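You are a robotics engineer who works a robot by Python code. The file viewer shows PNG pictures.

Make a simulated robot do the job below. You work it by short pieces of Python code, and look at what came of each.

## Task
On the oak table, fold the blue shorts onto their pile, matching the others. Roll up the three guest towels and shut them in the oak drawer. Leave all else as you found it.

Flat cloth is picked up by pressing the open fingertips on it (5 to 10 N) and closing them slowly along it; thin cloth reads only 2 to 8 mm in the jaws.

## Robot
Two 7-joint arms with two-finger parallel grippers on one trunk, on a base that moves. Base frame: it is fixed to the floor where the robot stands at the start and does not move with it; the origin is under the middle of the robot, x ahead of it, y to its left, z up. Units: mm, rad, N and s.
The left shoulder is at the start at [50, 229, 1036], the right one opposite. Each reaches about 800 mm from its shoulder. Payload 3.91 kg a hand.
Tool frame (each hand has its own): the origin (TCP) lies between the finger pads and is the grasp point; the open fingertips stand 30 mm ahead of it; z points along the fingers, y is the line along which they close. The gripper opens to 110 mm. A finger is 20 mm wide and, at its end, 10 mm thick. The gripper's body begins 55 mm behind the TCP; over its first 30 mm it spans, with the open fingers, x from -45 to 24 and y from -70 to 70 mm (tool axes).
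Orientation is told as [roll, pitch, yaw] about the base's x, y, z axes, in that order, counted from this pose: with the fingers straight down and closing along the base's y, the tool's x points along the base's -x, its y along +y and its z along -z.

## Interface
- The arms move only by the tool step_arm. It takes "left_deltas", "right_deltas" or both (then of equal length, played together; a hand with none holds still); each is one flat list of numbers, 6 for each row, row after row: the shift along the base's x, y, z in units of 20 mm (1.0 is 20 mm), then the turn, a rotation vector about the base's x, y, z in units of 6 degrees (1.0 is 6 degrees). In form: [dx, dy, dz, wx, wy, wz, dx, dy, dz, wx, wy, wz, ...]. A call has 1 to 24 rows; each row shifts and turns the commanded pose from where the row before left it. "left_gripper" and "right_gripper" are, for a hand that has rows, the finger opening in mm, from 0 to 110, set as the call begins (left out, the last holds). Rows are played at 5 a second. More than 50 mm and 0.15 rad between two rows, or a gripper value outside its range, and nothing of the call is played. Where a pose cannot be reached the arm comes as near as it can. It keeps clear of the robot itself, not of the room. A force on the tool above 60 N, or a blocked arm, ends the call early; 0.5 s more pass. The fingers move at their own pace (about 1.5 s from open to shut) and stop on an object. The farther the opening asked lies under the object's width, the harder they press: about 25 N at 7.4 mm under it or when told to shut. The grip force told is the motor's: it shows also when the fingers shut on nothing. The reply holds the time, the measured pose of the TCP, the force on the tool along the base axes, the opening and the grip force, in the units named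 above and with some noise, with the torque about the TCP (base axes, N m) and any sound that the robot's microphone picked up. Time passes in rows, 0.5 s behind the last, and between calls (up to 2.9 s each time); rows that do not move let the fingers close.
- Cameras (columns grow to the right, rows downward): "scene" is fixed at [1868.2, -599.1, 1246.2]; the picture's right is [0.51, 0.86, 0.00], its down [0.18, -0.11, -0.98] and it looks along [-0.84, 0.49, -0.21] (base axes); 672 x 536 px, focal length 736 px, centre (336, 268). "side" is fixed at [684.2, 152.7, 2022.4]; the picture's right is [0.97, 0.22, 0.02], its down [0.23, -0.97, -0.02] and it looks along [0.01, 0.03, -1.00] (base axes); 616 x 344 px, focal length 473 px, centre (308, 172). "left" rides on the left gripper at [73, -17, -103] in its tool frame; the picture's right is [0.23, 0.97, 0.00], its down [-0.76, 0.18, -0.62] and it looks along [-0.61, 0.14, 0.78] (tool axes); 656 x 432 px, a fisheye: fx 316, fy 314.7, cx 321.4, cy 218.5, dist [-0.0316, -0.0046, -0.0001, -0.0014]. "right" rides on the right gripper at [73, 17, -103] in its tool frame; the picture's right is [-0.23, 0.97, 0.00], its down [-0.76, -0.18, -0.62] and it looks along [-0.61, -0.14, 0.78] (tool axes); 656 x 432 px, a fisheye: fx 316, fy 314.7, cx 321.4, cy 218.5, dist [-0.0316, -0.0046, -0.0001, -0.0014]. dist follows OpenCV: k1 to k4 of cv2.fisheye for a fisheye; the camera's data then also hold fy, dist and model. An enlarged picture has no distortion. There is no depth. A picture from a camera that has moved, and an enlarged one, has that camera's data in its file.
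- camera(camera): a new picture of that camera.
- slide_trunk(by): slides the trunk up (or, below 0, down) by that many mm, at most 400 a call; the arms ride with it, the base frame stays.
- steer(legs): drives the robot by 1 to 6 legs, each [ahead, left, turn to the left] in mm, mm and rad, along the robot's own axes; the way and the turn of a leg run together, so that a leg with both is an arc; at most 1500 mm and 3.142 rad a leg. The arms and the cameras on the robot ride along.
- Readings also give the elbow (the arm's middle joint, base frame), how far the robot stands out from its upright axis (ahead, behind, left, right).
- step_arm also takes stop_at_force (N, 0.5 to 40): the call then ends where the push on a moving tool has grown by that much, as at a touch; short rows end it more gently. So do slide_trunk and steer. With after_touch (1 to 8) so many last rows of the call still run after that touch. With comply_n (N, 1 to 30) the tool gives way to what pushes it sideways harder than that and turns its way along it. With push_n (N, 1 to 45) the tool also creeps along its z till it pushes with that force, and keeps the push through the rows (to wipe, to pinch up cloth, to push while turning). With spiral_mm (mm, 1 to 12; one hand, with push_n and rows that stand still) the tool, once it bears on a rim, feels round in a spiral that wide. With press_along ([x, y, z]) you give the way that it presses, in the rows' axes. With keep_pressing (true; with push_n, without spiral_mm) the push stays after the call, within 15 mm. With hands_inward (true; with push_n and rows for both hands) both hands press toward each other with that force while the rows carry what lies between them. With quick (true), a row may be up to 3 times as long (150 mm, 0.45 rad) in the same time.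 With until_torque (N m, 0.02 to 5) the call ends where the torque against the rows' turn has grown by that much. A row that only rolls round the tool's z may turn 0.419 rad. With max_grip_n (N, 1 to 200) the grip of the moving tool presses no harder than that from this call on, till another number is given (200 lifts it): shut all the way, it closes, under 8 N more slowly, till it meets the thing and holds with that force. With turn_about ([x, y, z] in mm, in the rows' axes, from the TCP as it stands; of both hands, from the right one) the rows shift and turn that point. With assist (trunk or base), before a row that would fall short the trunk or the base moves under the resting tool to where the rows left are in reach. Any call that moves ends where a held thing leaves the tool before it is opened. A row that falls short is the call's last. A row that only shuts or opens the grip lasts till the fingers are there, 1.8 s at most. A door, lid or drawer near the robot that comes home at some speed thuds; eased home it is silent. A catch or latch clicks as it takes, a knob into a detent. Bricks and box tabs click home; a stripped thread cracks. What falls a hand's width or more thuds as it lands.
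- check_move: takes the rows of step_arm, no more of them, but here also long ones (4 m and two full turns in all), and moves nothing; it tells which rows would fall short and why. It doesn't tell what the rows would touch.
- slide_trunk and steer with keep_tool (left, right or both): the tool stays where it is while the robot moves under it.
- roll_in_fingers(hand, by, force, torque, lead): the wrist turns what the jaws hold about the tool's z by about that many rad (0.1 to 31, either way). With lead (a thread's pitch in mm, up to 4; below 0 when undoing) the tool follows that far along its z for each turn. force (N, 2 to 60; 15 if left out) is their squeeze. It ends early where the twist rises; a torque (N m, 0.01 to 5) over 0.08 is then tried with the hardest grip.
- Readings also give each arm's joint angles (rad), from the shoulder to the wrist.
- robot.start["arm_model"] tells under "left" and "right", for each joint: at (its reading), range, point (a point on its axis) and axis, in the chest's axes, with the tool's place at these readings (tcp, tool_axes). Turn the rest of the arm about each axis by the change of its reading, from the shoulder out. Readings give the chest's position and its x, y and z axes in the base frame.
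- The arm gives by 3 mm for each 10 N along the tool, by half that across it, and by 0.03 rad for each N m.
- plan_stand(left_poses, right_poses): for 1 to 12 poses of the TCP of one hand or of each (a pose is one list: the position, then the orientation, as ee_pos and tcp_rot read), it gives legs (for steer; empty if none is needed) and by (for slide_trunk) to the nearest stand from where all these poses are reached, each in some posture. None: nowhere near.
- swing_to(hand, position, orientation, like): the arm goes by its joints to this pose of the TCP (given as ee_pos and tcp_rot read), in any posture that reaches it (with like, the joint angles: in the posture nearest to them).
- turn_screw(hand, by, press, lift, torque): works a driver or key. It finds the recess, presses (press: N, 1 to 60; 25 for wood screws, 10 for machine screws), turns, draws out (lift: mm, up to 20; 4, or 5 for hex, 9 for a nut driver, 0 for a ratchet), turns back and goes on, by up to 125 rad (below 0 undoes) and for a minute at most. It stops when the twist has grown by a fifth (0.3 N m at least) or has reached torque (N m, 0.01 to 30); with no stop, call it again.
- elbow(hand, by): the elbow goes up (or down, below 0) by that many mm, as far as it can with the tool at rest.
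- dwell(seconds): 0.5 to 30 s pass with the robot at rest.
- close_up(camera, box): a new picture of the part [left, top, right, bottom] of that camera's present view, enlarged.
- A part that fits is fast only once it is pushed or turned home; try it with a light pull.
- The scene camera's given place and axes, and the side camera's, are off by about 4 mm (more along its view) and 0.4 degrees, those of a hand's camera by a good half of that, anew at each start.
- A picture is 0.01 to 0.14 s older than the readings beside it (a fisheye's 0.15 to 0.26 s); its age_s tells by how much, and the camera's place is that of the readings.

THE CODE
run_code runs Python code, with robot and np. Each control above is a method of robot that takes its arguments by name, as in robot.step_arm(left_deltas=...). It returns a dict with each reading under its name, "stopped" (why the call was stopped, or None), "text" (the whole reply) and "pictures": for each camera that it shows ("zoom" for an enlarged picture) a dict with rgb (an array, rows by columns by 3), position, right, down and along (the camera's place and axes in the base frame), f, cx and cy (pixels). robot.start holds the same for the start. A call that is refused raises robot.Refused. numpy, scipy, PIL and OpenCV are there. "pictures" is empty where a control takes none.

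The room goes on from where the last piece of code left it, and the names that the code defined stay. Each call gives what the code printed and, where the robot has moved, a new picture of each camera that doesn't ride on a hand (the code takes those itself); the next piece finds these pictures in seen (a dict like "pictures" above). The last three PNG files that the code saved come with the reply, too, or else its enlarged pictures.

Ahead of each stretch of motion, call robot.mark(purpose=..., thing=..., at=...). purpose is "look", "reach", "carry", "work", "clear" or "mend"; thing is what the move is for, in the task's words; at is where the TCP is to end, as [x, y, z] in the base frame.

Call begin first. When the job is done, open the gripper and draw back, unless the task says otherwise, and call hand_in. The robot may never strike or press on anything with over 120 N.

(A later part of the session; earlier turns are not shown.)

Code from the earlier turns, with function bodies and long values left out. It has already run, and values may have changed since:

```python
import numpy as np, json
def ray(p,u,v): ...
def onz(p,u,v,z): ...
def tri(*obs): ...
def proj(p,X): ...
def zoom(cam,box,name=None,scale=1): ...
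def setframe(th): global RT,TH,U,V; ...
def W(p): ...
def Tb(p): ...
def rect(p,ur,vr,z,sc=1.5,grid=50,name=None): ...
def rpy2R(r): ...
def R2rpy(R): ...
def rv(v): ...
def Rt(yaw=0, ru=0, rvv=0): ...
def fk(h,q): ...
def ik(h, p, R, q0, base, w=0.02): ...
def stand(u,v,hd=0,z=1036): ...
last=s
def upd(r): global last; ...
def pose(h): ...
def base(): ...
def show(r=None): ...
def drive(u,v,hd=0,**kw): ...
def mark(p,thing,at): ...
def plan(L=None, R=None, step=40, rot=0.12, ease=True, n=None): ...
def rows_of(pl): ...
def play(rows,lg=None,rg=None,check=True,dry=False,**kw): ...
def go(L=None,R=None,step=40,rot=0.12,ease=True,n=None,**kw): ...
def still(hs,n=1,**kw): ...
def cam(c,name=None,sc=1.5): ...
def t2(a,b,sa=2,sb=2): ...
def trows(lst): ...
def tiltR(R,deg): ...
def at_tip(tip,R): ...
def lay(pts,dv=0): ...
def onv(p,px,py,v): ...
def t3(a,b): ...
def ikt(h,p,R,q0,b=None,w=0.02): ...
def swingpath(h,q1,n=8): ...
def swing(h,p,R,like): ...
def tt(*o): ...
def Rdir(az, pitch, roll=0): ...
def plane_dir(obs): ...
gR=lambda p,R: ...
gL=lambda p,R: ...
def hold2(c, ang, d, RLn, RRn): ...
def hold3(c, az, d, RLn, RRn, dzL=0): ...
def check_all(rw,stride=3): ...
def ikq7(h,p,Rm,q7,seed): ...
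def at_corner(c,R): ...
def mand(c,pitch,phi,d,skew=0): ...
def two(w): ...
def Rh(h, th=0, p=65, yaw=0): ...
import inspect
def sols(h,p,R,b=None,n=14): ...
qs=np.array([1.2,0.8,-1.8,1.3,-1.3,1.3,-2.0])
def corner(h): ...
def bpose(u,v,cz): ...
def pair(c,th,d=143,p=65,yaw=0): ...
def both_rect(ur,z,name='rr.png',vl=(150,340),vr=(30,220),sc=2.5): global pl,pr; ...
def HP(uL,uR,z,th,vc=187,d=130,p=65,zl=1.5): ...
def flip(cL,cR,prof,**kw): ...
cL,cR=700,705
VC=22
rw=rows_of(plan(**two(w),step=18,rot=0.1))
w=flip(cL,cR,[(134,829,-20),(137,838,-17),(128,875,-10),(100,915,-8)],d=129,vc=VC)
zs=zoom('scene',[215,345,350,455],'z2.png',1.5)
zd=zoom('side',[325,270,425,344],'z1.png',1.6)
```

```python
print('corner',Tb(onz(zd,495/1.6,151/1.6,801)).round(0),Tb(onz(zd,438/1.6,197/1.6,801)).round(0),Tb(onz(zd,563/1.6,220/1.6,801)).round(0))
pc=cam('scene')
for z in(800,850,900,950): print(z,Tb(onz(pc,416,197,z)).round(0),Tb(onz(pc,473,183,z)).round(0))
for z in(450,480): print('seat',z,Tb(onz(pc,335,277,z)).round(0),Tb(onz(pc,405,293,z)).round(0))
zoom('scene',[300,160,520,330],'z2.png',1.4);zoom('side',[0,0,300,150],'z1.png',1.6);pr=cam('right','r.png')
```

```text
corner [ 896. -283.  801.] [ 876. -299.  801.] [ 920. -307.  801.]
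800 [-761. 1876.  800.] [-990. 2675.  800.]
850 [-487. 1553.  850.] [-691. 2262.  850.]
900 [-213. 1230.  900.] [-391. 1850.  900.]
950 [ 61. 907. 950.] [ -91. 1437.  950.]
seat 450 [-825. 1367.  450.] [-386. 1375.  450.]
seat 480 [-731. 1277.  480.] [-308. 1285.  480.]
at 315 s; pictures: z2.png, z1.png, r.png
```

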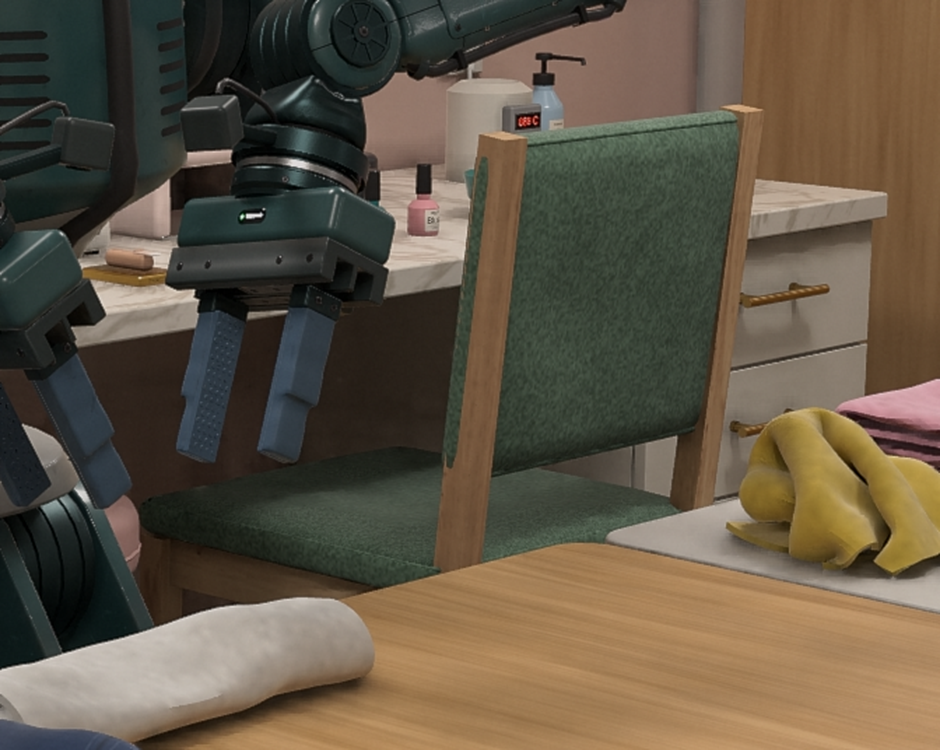

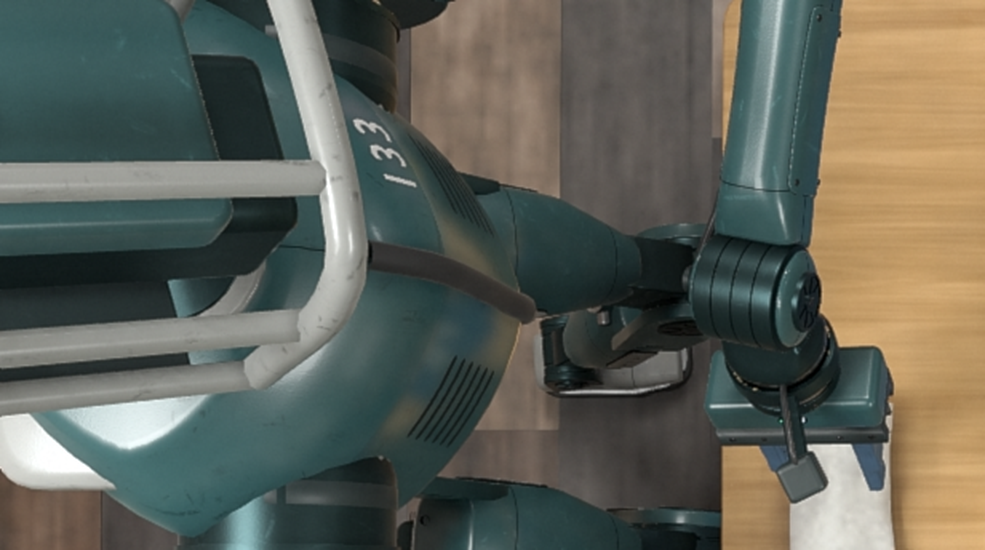

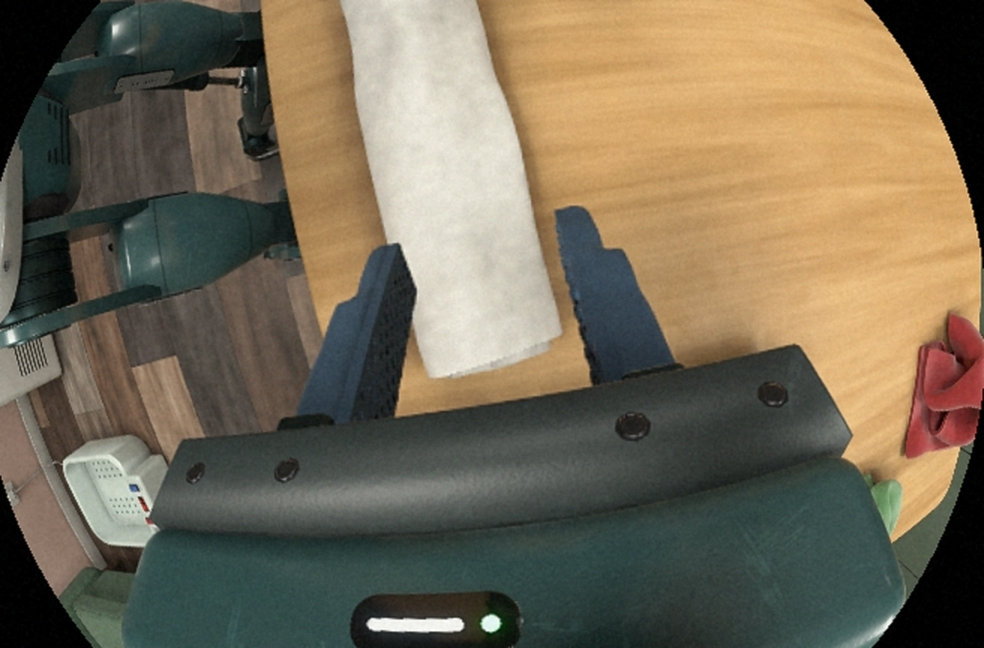

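```python
Rg=Rdir(90,97)
b=bpose(256,20,1121)
print(ikt('right',*at_tip([902,-303,800],Rg),qs,b))
mark('reach','green guest towel',at_tip([902,-303,800],Rg)[0])
drive(256,20);show()
w=dict(R=[at_tip([760,-235,935],Rdir(90,80)),at_tip([890,-272,915],Rdir(90,97)),at_tip([902,-287,862],Rg)],
       L=[((610,60,990),Rdir(-90,50)),((640,170,1020),Rdir(-90,30)),((650,200,1025),Rdir(-90,20))])
rw=rows_of(plan(**w,step=36));print(check_all(rw));play(rw,rg=36,lg=50);show()
pr=cam('right','r.png');rect(pr,(830,970),(-370,-230),801,4,20,'rr.png');
```

```text
(array([ 1.45,  0.27, -1.87,  0.33, -1.42,  1.36, -1.49]), np.float64(0.1), np.float64(0.0), array([ 607., -272., 1078.]))
L [594.9 -66.7 947.4] z [ 0.13 -0.42 -0.9 ] y [-0.99  0.01 -0.15] F [ 0.5  0.5 -0.2] w 47.4 g 0.1 q [ 1.81  0.24 -1.79  2.04 -1.7   0.93  0.26]
R [ 597.8 -203.7  945.4] z [ 0.13  0.43 -0.9 ] y [ 0.99 -0.01  0.14] F [-0.5 -1.3 -0.6] w 47.8 g 0.1 q [ 1.72  1.41 -1.76  2.34 -1.41  1.1  -0.71]
base [257.2  18.9] -0.1 chest z 1121.4 t 316.9 stopped None
  >> stops so far: 1
(1, 'every row is in reach')
L [ 650.2  199.4 1025.3] z [-0.   -0.94 -0.34] y [-1.  0.  0.] F [-0.  -0.1 -0.7] w 50.4 g 0.2 q [ 1.35  1.33 -1.42  1.98 -0.48  0.95 -1.35]
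R [ 901.8 -284.4  891. ] z [ 0.   -0.12 -0.99] y [1. 0. 0.] F [-1.  -0.3 -0.7] w 35.9 g 0.1 q [ 1.57  0.34 -1.84  0.54 -1.46  1.46 -1.38]
base [257.2  18.6] -0.1 chest z 1120.3 t 319.7 stopped None
  >> left joints allow a turn about the tool's z of: [1.745, -4.538] | right joints allow a turn about the tool's z of: [4.363, -1.571] | stops so far: 1
at 320 s; pictures: scene, side, r.png, rr.png
```

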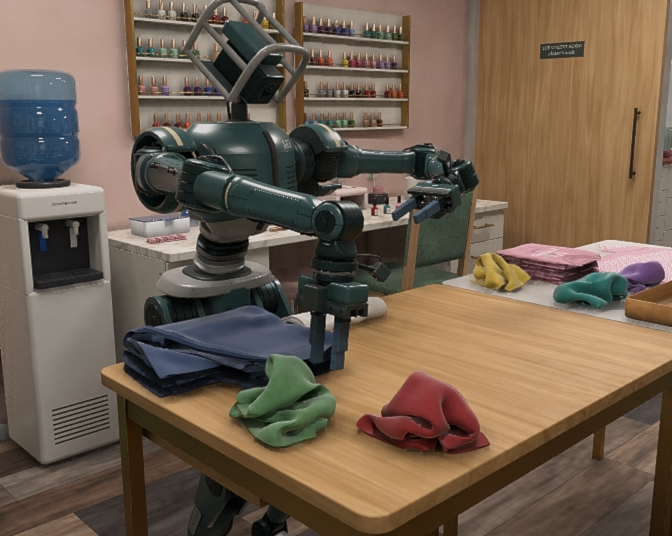

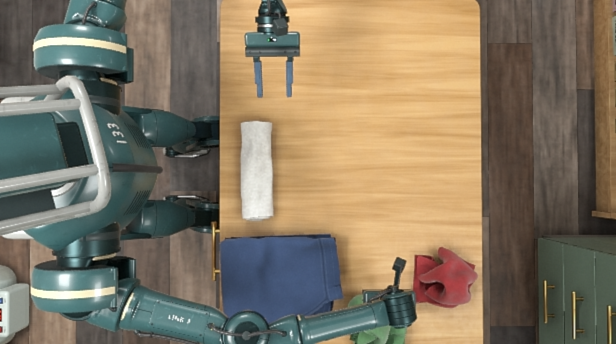

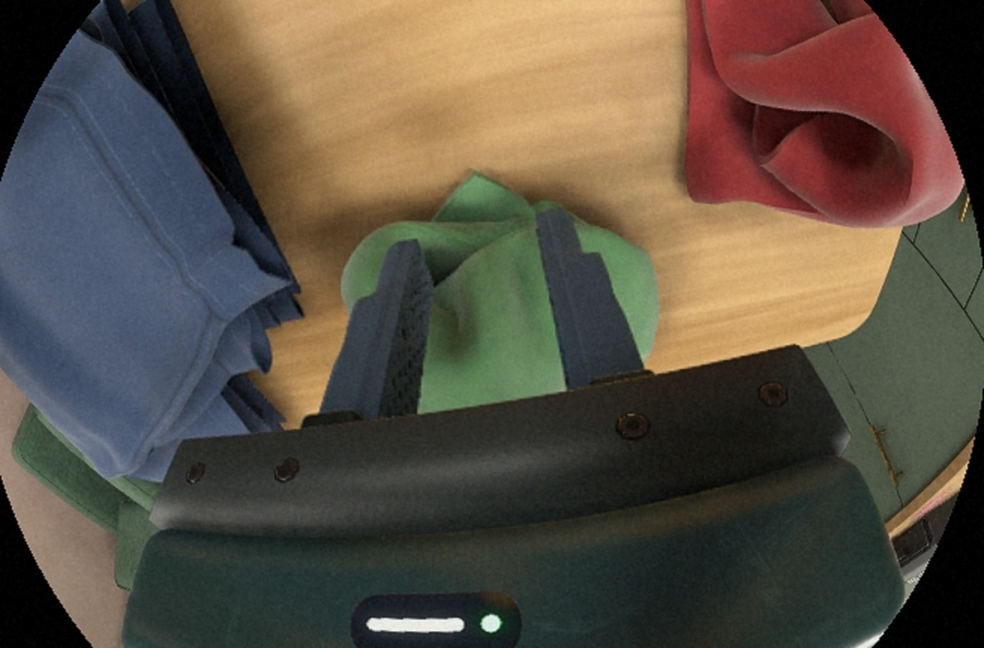

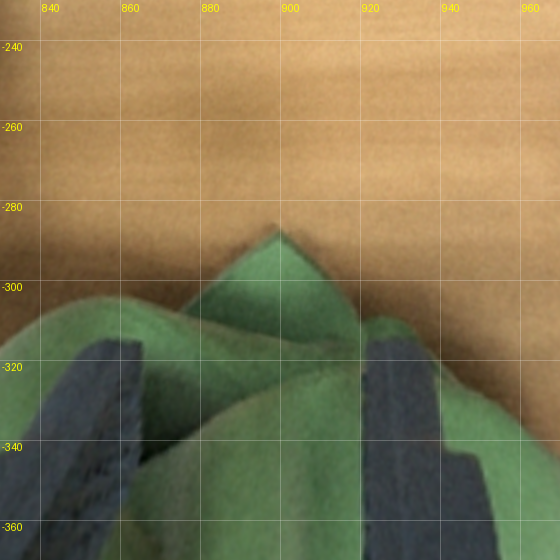

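```python
zr=zoom('right',[240,90,400,200],'z1.png',1.5)
print(tt((pr,1.5,474,172),(zd,1.6,495,151)))
zoom('right',[440,0,656,170],'z2.png',1.4);
```

```text
(array([ 898., -285.,  803.]), [3.0, 3.0])
at 320 s; pictures: z1.png, z2.png
```

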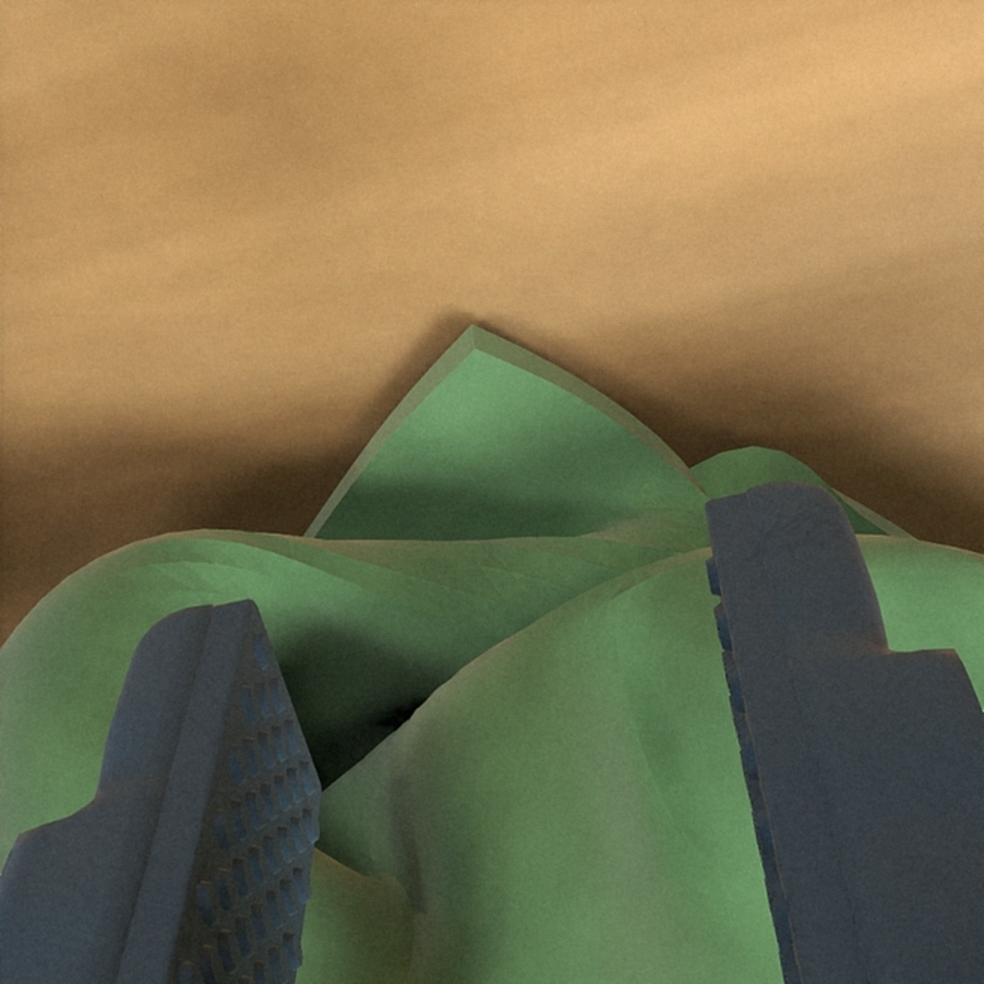

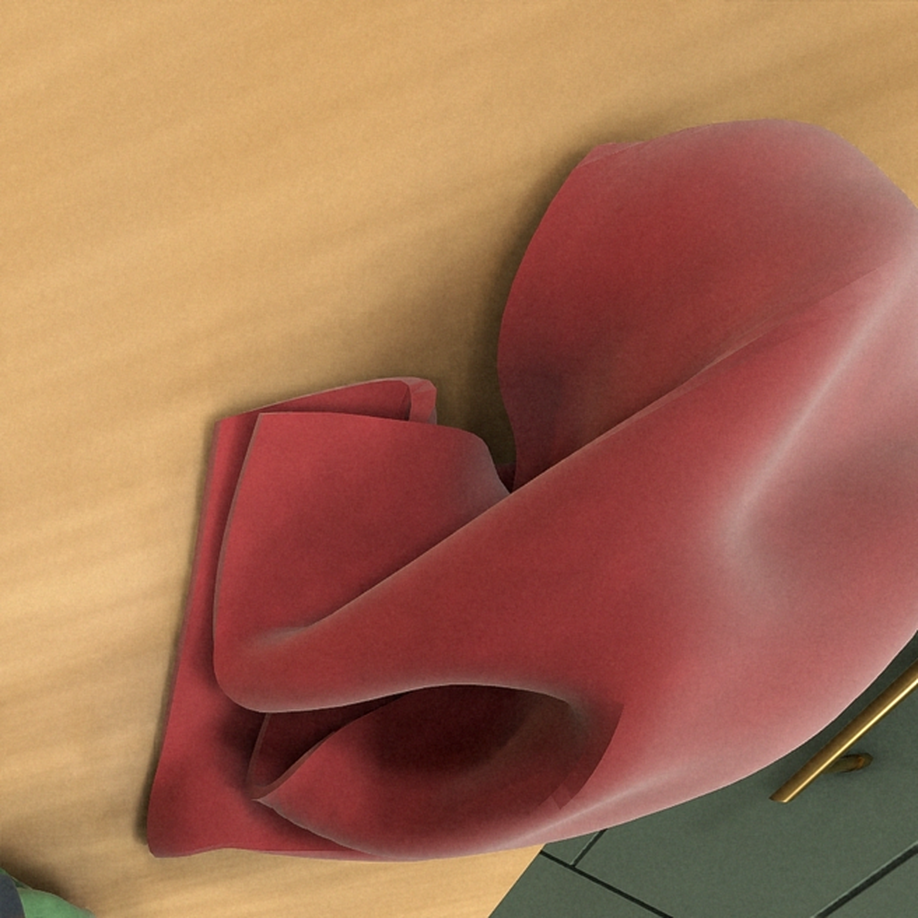

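```python
go(R=[at_tip([899,-295,832],Rg),at_tip([898.5,-303,807],Rg)],step=18,rg=32)
still(['right'],4,push_n=6,press_along=[0,0,-1]);show()
still(['right'],4,rg=0,push_n=5,press_along=[0,0,-1]);show()
zoom('right',[240,90,400,230],'z1.png',1.3);
```

```text
L [ 649.4  199.5 1025.4] z [-0.   -0.94 -0.35] y [-1.  0.  0.] F [ 0.3 -0.2 -0.8] w 50.4 g 0.0 q [ 1.35  1.33 -1.42  1.98 -0.48  0.95 -1.35]
R [ 899.5 -298.4  840.2] z [ 0.   -0.13 -0.99] y [1. 0. 0.] F [0.1 0.1 5.3] w 31.5 g 0.0 q [ 1.48  0.32 -1.84  0.45 -1.47  1.38 -1.43]
base [257.2  18.6] -0.1 chest z 1120.3 t 322.1 stopped None
  >> right joints allow a turn about the tool's z of: [4.363, -1.571] | stops so far: 1
L [ 649.3  199.6 1025.5] z [-0.   -0.94 -0.35] y [-1.  0.  0.] F [ 0.5  0.3 -0.7] w 50.4 g 0.1 q [ 1.35  1.33 -1.42  1.98 -0.48  0.95 -1.35]
R [ 897.9 -298.8  835.6] z [-0.   -0.12 -0.99] y [ 1. -0. -0.] F [-1.9 -0.2  5. ] w 1.6 g 0.6 q [ 1.47  0.32 -1.84  0.45 -1.47  1.37 -1.43]
base [257.2  18.6] -0.1 chest z 1120.3 t 327.9 stopped None
  >> right joints allow a turn about the tool's z of: [4.363, -1.571] | stops so far: 1
at 328 s; pictures: scene, side, z1.png
```

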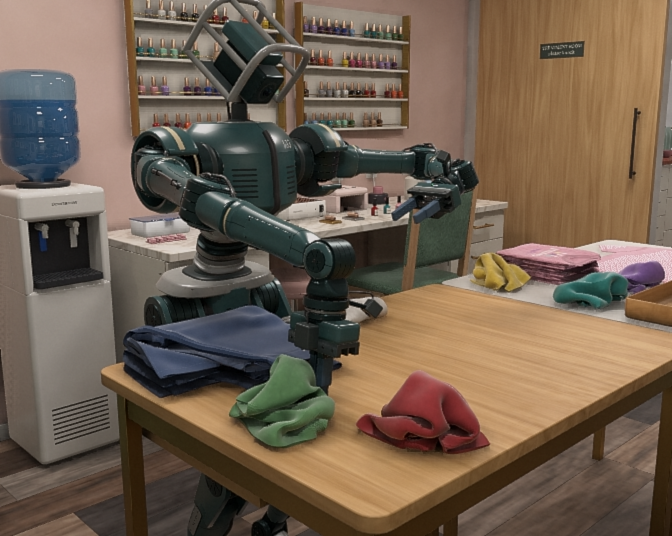

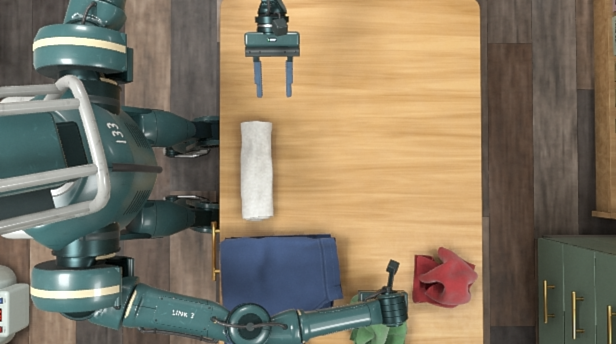

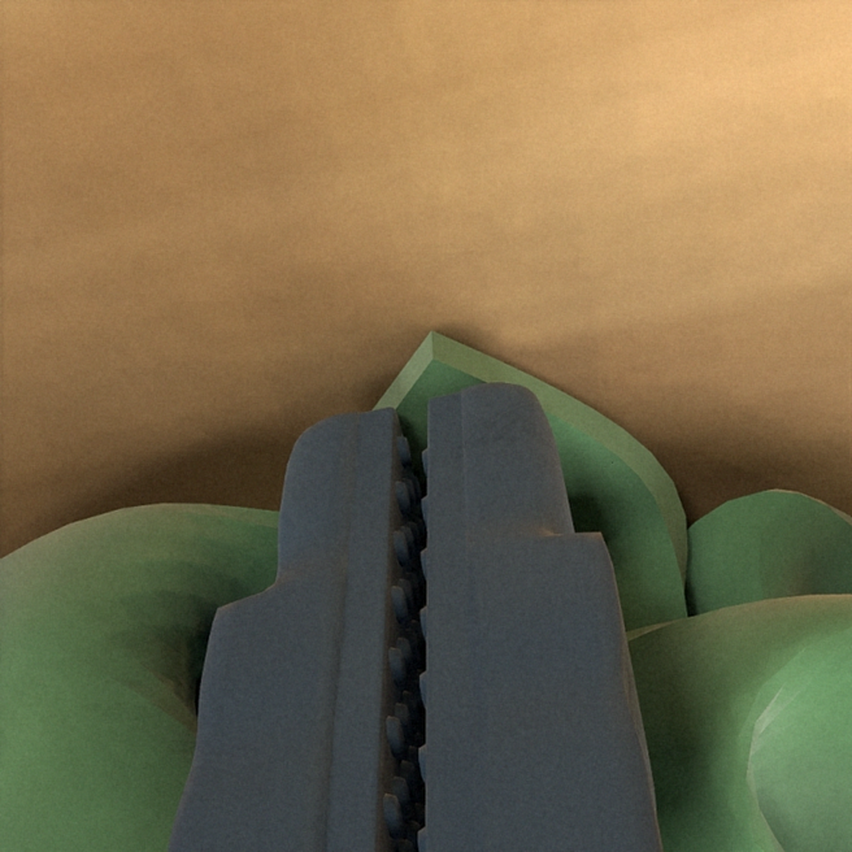

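```python
print(last['text'])
pl=cam('left');print(proj(pl,W(np.array([[899,-300,805.]]))))
q=proj(pl,W(np.array([[899,-300,815.]])))[0];x,y=int(q[0]),int(q[1])
zoom('left',[x-45,max(0,y-40),x+45,max(0,y-40)+80],'z1.png',1.3);zoom('scene',[280,350,360,420],'z2.png',1.4);
```

```text
clock: 327.9
left_ee_pos: [587.2, 341.6, 1025.5]
left_tcp_rot: [0.004, 1.218, 1.799]
left_wrist_force: [0.4, 0.4, -0.7]
left_mean force: [0.45, 0.2, -0.8]
left_torque: [-0.09, 0.15, -0.09]
left_grip_width: 50.4
left_grip_force: 0.1
left_joint angles: [1.354, 1.326, -1.422, 1.981, -0.482, 0.951, -1.351]
left_elbow: [266.9, 621.0, 1103.1]
right_ee_pos: [942.3, -87.5, 835.6]
right_tcp_rot: [-0.002, -0.124, -1.346]
right_wrist_force: [-1.8, -0.6, 5.0]
right_mean force: [-1.84, -0.59, 4.91]
right_torque: [-0.07, -0.14, -0.02]
right_grip_width: 1.6
right_grip_force: 0.6
right_joint angles: [1.466, 0.321, -1.836, 0.449, -1.468, 1.372, -1.428]
right_elbow: [654.1, -145.1, 1084.1]
right joints allow a turn about the tool's z of: [4.363, -1.571]
trunk travel left (down, up): [-341.0, 162.0]
robot x, y, heading: [246.3, 76.4, 0.227]
stands out: [700.0, 300.0, 590.0, 360.0]
chest position: [245.3, 77.5, 1120.3]
chest axes: [[0.9744, 0.2249, 0.0007], [-0.2249, 0.9744, -0.0003], [-0.0007, 0.0002, 1.0]]
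stops so far: 1
[[199.17  43.87]]
at 328 s; pictures: z1.png, z2.png
```

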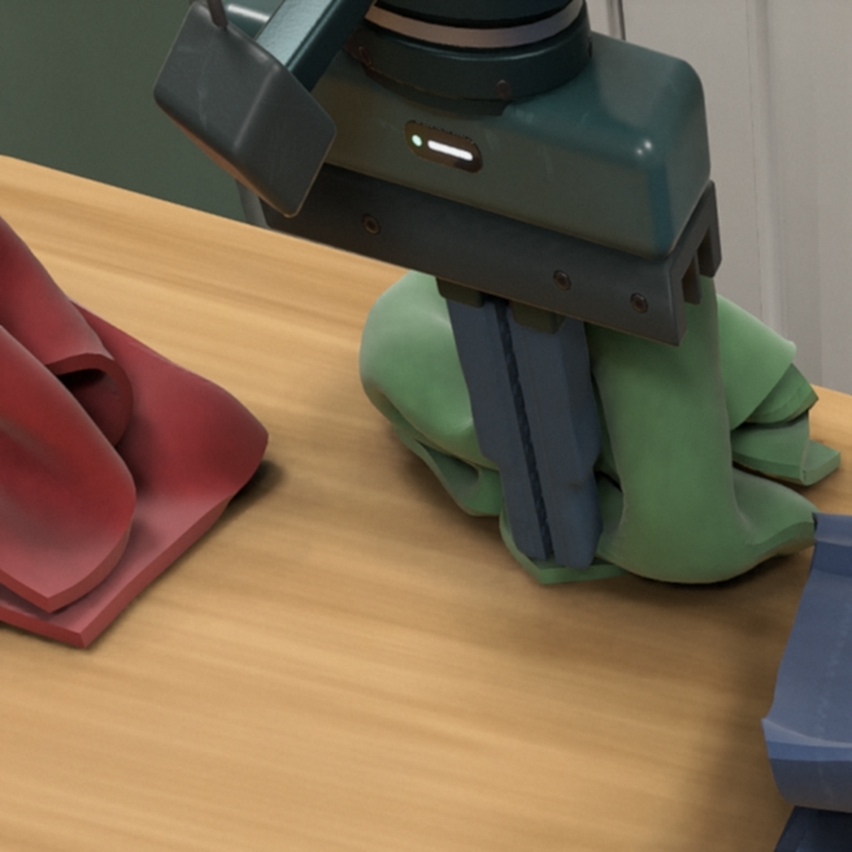

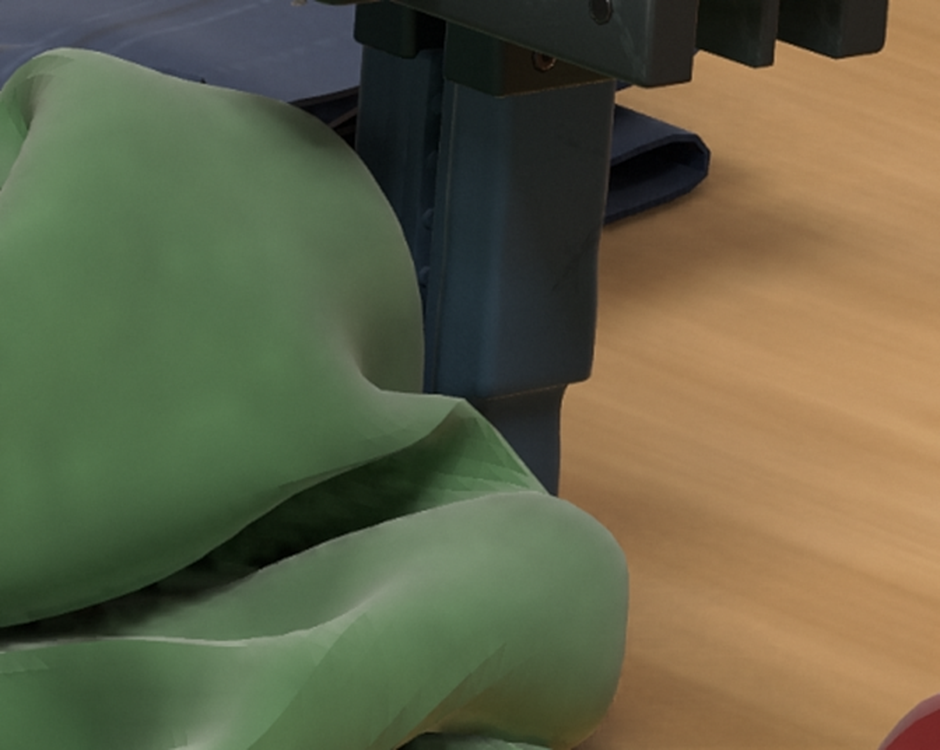

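```python
Rg=Rdir(90,92)
w=[at_tip([902,-299,822],Rg),at_tip([910,-298,822],Rg),at_tip([910,-300.5,807],Rg)]
rw=rows_of(plan(R=w,step=9));print(check_all(rw))
mark('mend','green guest towel',w[-1][0])
play(rw,rg=32)
still(['right'],3,push_n=6,press_along=[0,0,-1]);show()
zoom('right',[240,90,420,230],'z1.png',1.3);zoom('left',[x-45,max(0,y-40),x+45,max(0,y-40)+80],'z2.png',1.3);
```

```text
(1, 'right hand would fall short: row 4 (row 4: the arm is stretched; short by 4.0 mm and 0.0 rad; the last pose is in reach with the trunk moved by -50.0 mm; with assist the robot looks for a place from which the rows are in reach)')
Traceback (most recent call last):
  File "code125", line 6, in <module>
    play(rw,rg=32)
    ~~~~^^^^^^^^^^
  File "code7", line 56, in play
    if 'every row is in reach' not in t: raise RuntimeError('not played: '+t)
                                         ^^^^^^^^^^^^^^^^^^^^^^^^^^^^^^^^^^^^
RuntimeError: not played: right hand would fall short: row 4 (row 4: the arm is stretched; short by 4.0 mm and 0.0 rad; the last pose is in reach with the trunk moved by -50.0 mm; with assist the robot looks for a place from which the rows are in reach)
at 328 s; pictures: scene, side
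```

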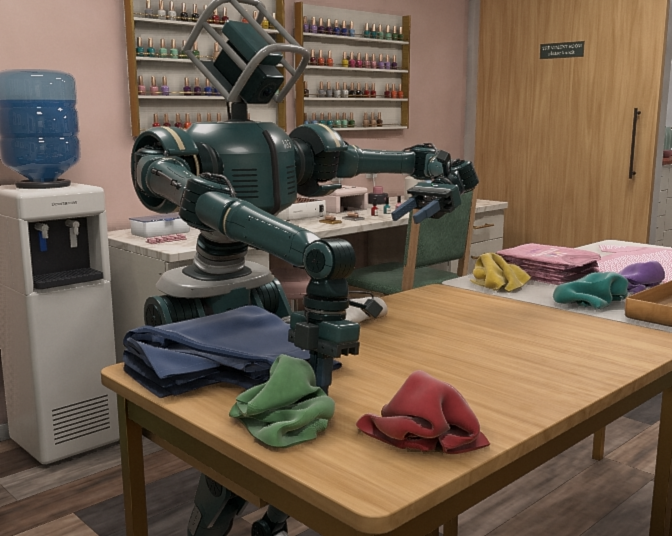

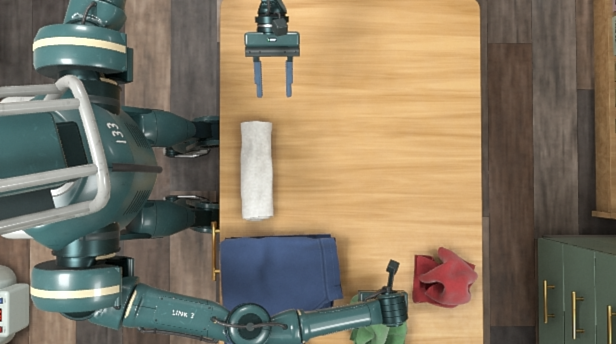

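```python
Rg=tiltR(Rdir(90,92),3)
mark('mend','green guest towel',at_tip([910,-300.5,805],Rg)[0])
go(R=[at_tip([896,-300,816],Rdir(90,95)),at_tip([890,-297,826],Rg)],step=12,rg=32)
drive(277,19)
go(R=[at_tip([910,-300.5,808],Rg)],step=10)
still(['right'],3,push_n=6,press_along=[0,0,-1]);show()
zoom('right',[240,90,420,230],'z1.png',1.3);zoom('left',[x-40,max(0,y-40),x+50,max(0,y-40)+80],'z2.png',1.3);
```

```text
L [ 668.6  200.3 1024.7] z [ 0.   -0.94 -0.34] y [-1. -0. -0.] F [ 0.2  0.1 -0.6] w 50.4 g 0.0 q [ 1.35  1.33 -1.42  1.98 -0.48  0.95 -1.36]
R [ 911.  -299.7  832.4] z [-0.05 -0.03 -1.  ] y [ 1.   -0.   -0.05] F [-1.4 -0.5  4. ] w 31.7 g 0.3 q [ 1.44  0.31 -1.78  0.35 -1.41  1.42 -1.52]
base [273.6  21.4] 0.0 chest z 1120.3 t 331.8 stopped None
  >> right joints allow a turn about the tool's z of: [4.538, -1.396] | stops so far: 1
at 332 s; pictures: scene, side, z1.png, z2.png
```

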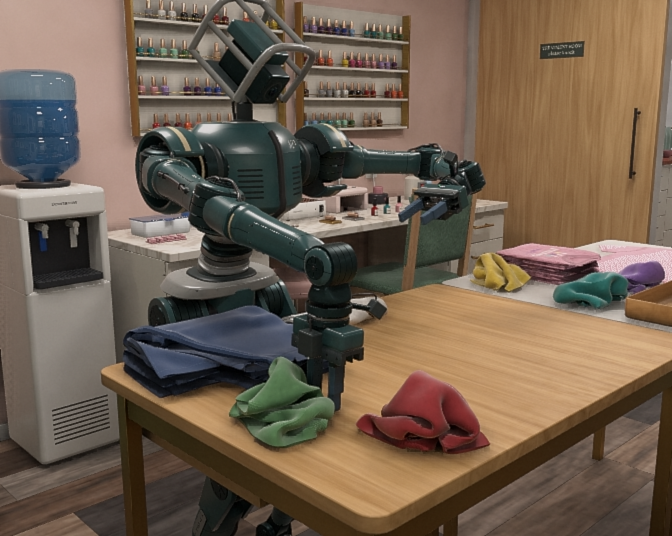

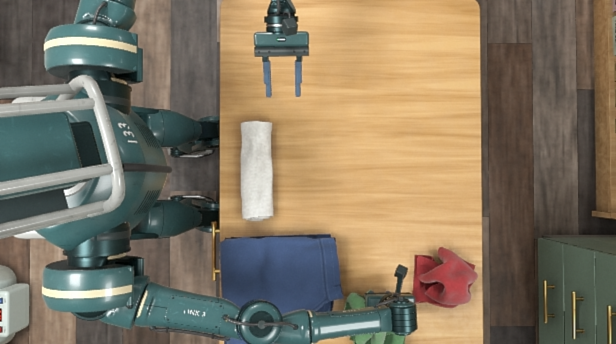

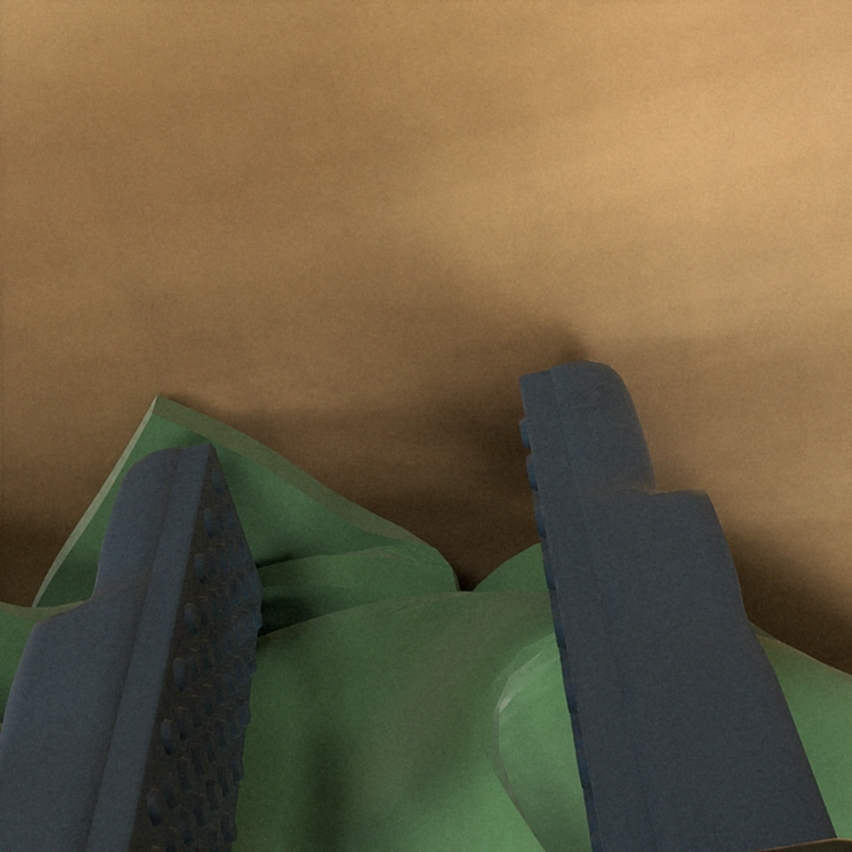

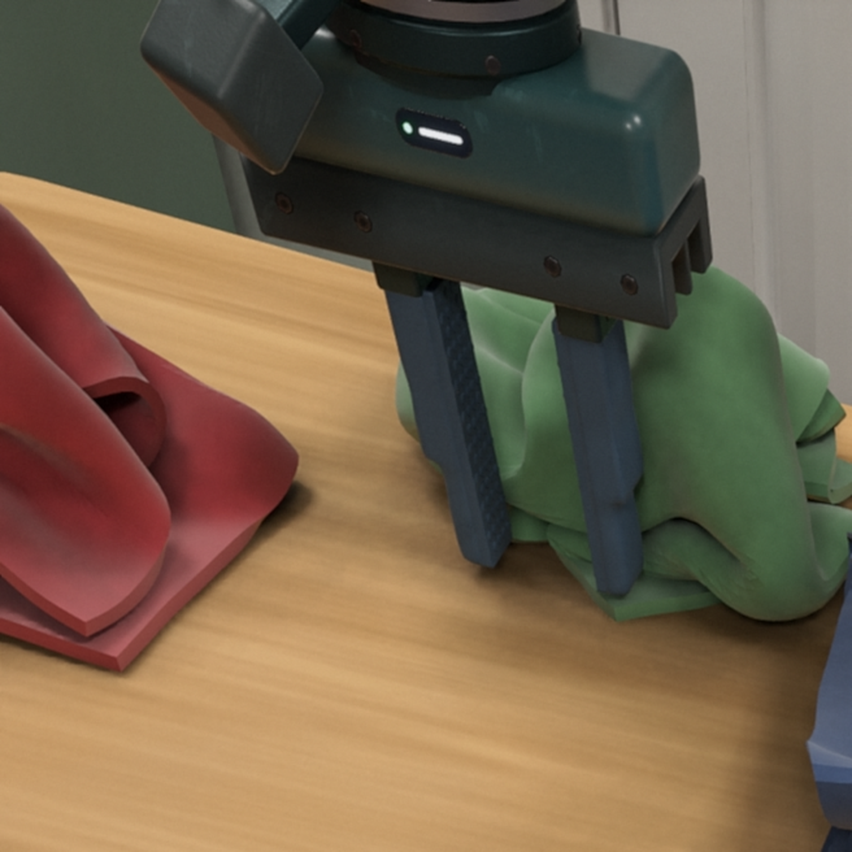

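```python
zr=zoom('right',[240,90,420,230])
for nm,(a,b_,z) in dict(tip=(157,397,800),near=(35,605,801),far=(420,540,803),fold=(262,568,808),fold2=(457,588,806),lobe=(478,590,806),nf=(210,445,803),ff=(522,378,801)).items():
    print(nm,Tb(onz(zr,a/1.3,b_/1.3,z)).round(1))
```

```text
tip [ 887.8 -285.8  800. ]
near [ 864.1 -308.8  801. ]
far [ 912.3 -307.8  803. ]
fold [ 895.  -304.6  808. ]
fold2 [ 915.5 -313.1  806. ]
lobe [ 917.8 -313.8  806. ]
nf [ 892.6 -291.1  803. ]
ff [ 926.8 -291.3  801. ]
at 332 s; pictures: 588_zoom.png
```

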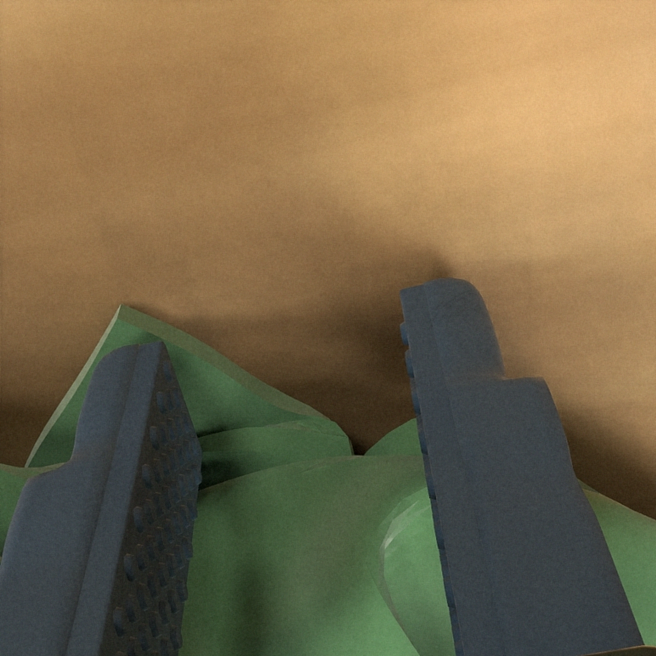

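```python
play({'right':trows([[-6,0.5,0],[-5,0.5,0],[-2,0,0],[0,0,0],[0,0,0]])},rg=0,push_n=5,press_along=[0,0,-1],check=False);show()
zoom('right',[240,90,420,230],'z1.png',1.3);zoom('left',[x-40,max(0,y-40),x+50,max(0,y-40)+80],'z2.png',1.3);
```

```text
L [ 668.6  200.2 1024.6] z [ 0.   -0.94 -0.34] y [-1. -0. -0.] F [ 0.7  0.2 -0.7] w 50.4 g 0.1 q [ 1.35  1.33 -1.42  1.98 -0.48  0.95 -1.36]
R [ 898.7 -297.6  832.9] z [-0.04 -0.04 -1.  ] y [ 1.    0.   -0.04] F [-0.7 -0.   4.1] w 3.9 g 24.3 q [ 1.47  0.42 -1.8   0.6  -1.43  1.39 -1.4 ]
base [273.5  21.3] 0.0 chest z 1120.2 t 333.3 stopped None
  >> right joints allow a turn about the tool's z of: [4.363, -1.571] | stops so far: 1
at 333 s; pictures: scene, side, z1.png, z2.png
```

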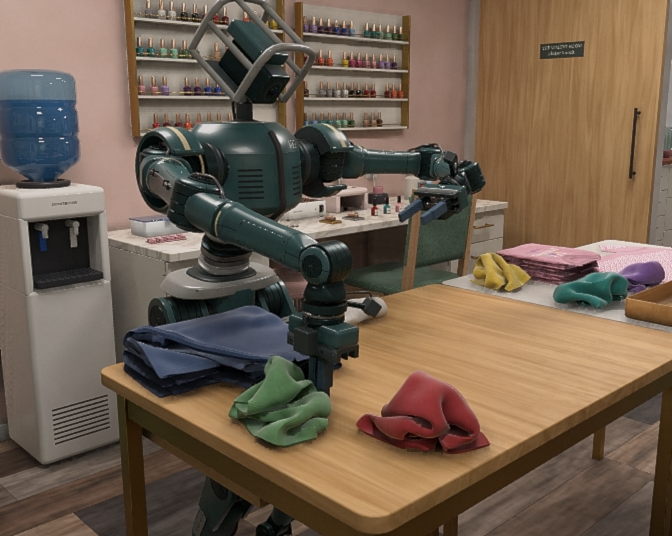

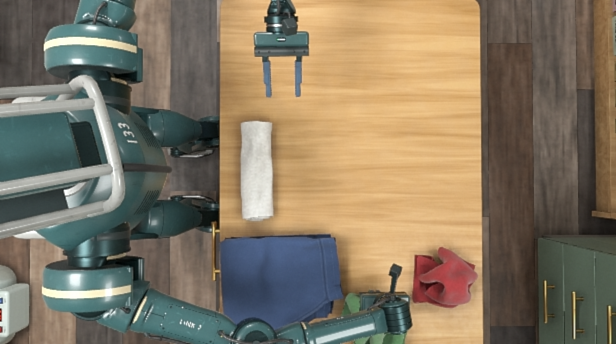

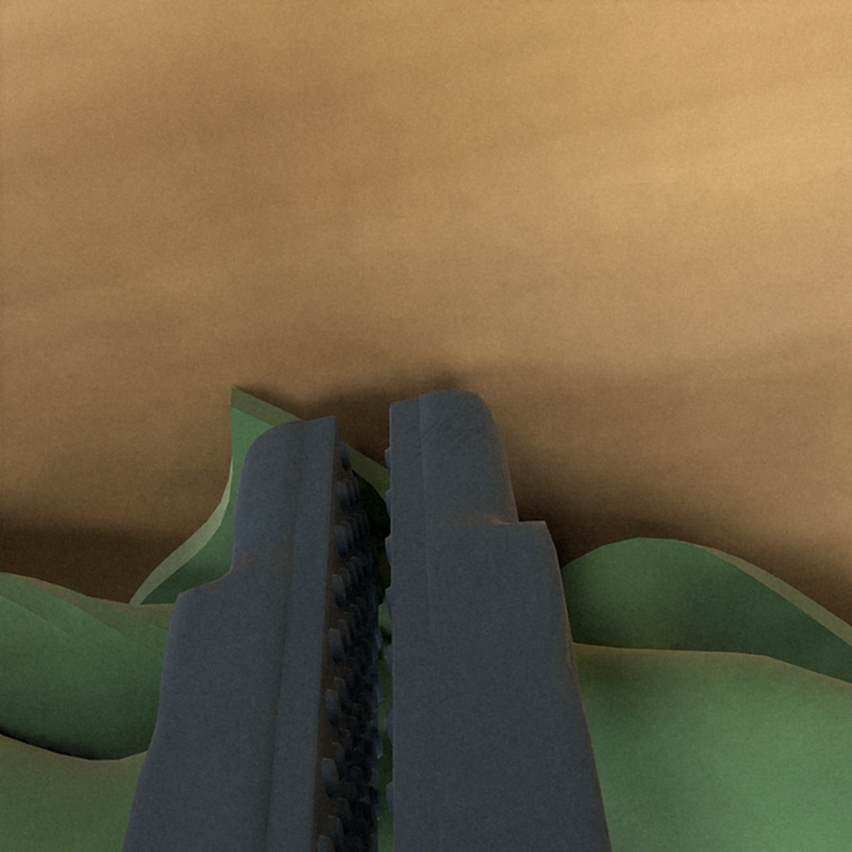

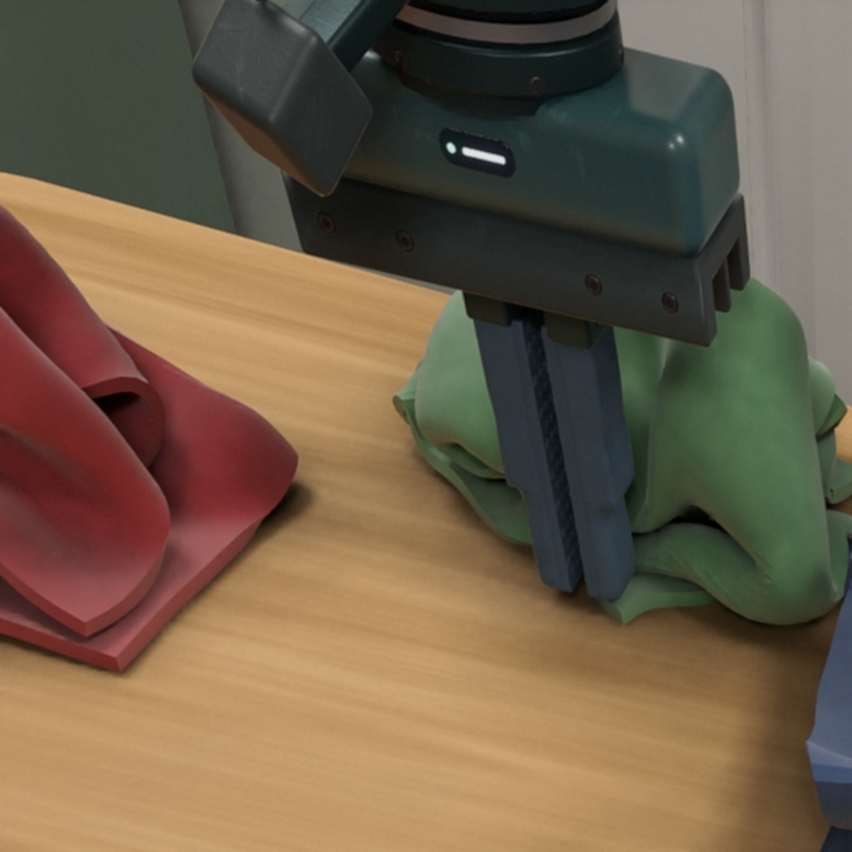

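```python
w=[((899,-292,890),Rdir(90,88)),((897,-270,1020),Rdir(85,68)),((888,-200,1160),Rdir(75,42)),((865,-100,1255),Rdir(75,18)),((745,-45,1275),Rdir(90,5))]
rw=rows_of(plan(R=w,step=32));print(len(rw['right']),check_all(rw))
mark('carry','green guest towel',(700,226,1275))
play(rw);show()
zoom('scene',[230,90,450,400],'z1.png',1.3);
```

```text
21 (1, 'every row is in reach')
L [ 669.   200.1 1024.4] z [ 0.   -0.94 -0.34] y [-1. -0. -0.] F [ 0.7  0.3 -1. ] w 50.4 g 0.0 q [ 1.35  1.33 -1.42  1.98 -0.48  0.95 -1.37]
R [ 744.3  -45.7 1271.7] z [-0.01  1.   -0.09] y [ 1.    0.01 -0.01] F [-0.6 -3.6  0.1] w 3.2 g 25.0 q [ 1.58  0.78 -1.04  1.61 -0.57  0.94 -0.78]
base [273.6  21.4] 0.0 chest z 1120.8 t 337.9 stopped None
  >> right joints allow a turn about the tool's z of: [4.712, -2.443] | stops so far: 1
at 338 s; pictures: scene, side, z1.png
```

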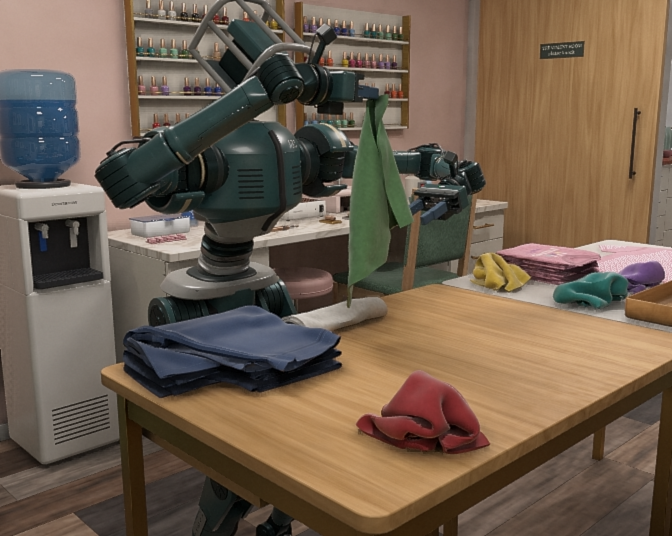

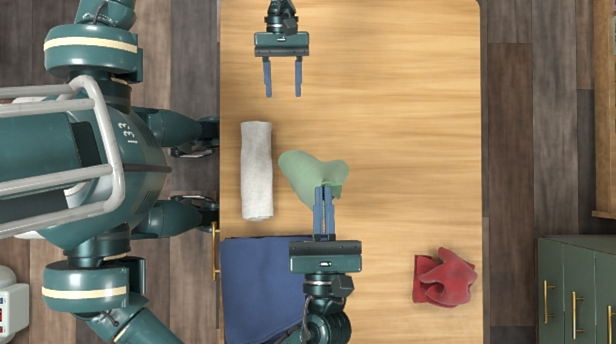

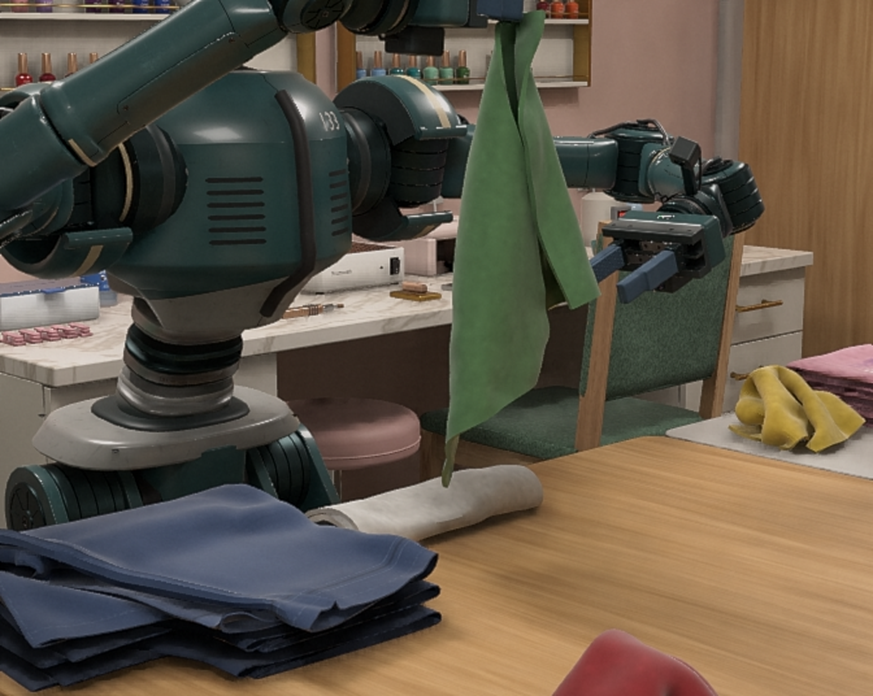

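```python
drive(228,290);show()
upd(robot.dwell(seconds=2))
def trio(n=''):
    global zs,zd,pl,pr
    pl=cam('left','l.png',1.5)
    p=pose('right')[0];q=proj(cam('scene'),W(np.array([p+[0,20,-210]])))[0]
    zs=zoom('scene',[int(q[0])-130,int(q[1])-115,int(q[0])+130,int(q[1])+115],'z1.png',1.5)
    pr=cam('right','r.png',1.5)
trio()
```

```text
L [ 623.7  470.  1024.7] z [ 0.   -0.94 -0.34] y [-1. -0. -0.] F [ 0.3  0.2 -1. ] w 50.4 g 0.1 q [ 1.35  1.33 -1.42  1.98 -0.48  0.95 -1.37]
R [ 699.1  223.8 1272. ] z [-0.01  1.   -0.09] y [ 1.    0.01 -0.  ] F [-1.1 -3.5  0. ] w 3.2 g 25.3 q [ 1.58  0.77 -1.04  1.61 -0.57  0.94 -0.78]
base [232.2 287.2] -0.0 chest z 1120.7 t 344.0 stopped None
  >> stops so far: 1
at 347 s; pictures: scene, side, l.png, z1.png, r.png
```

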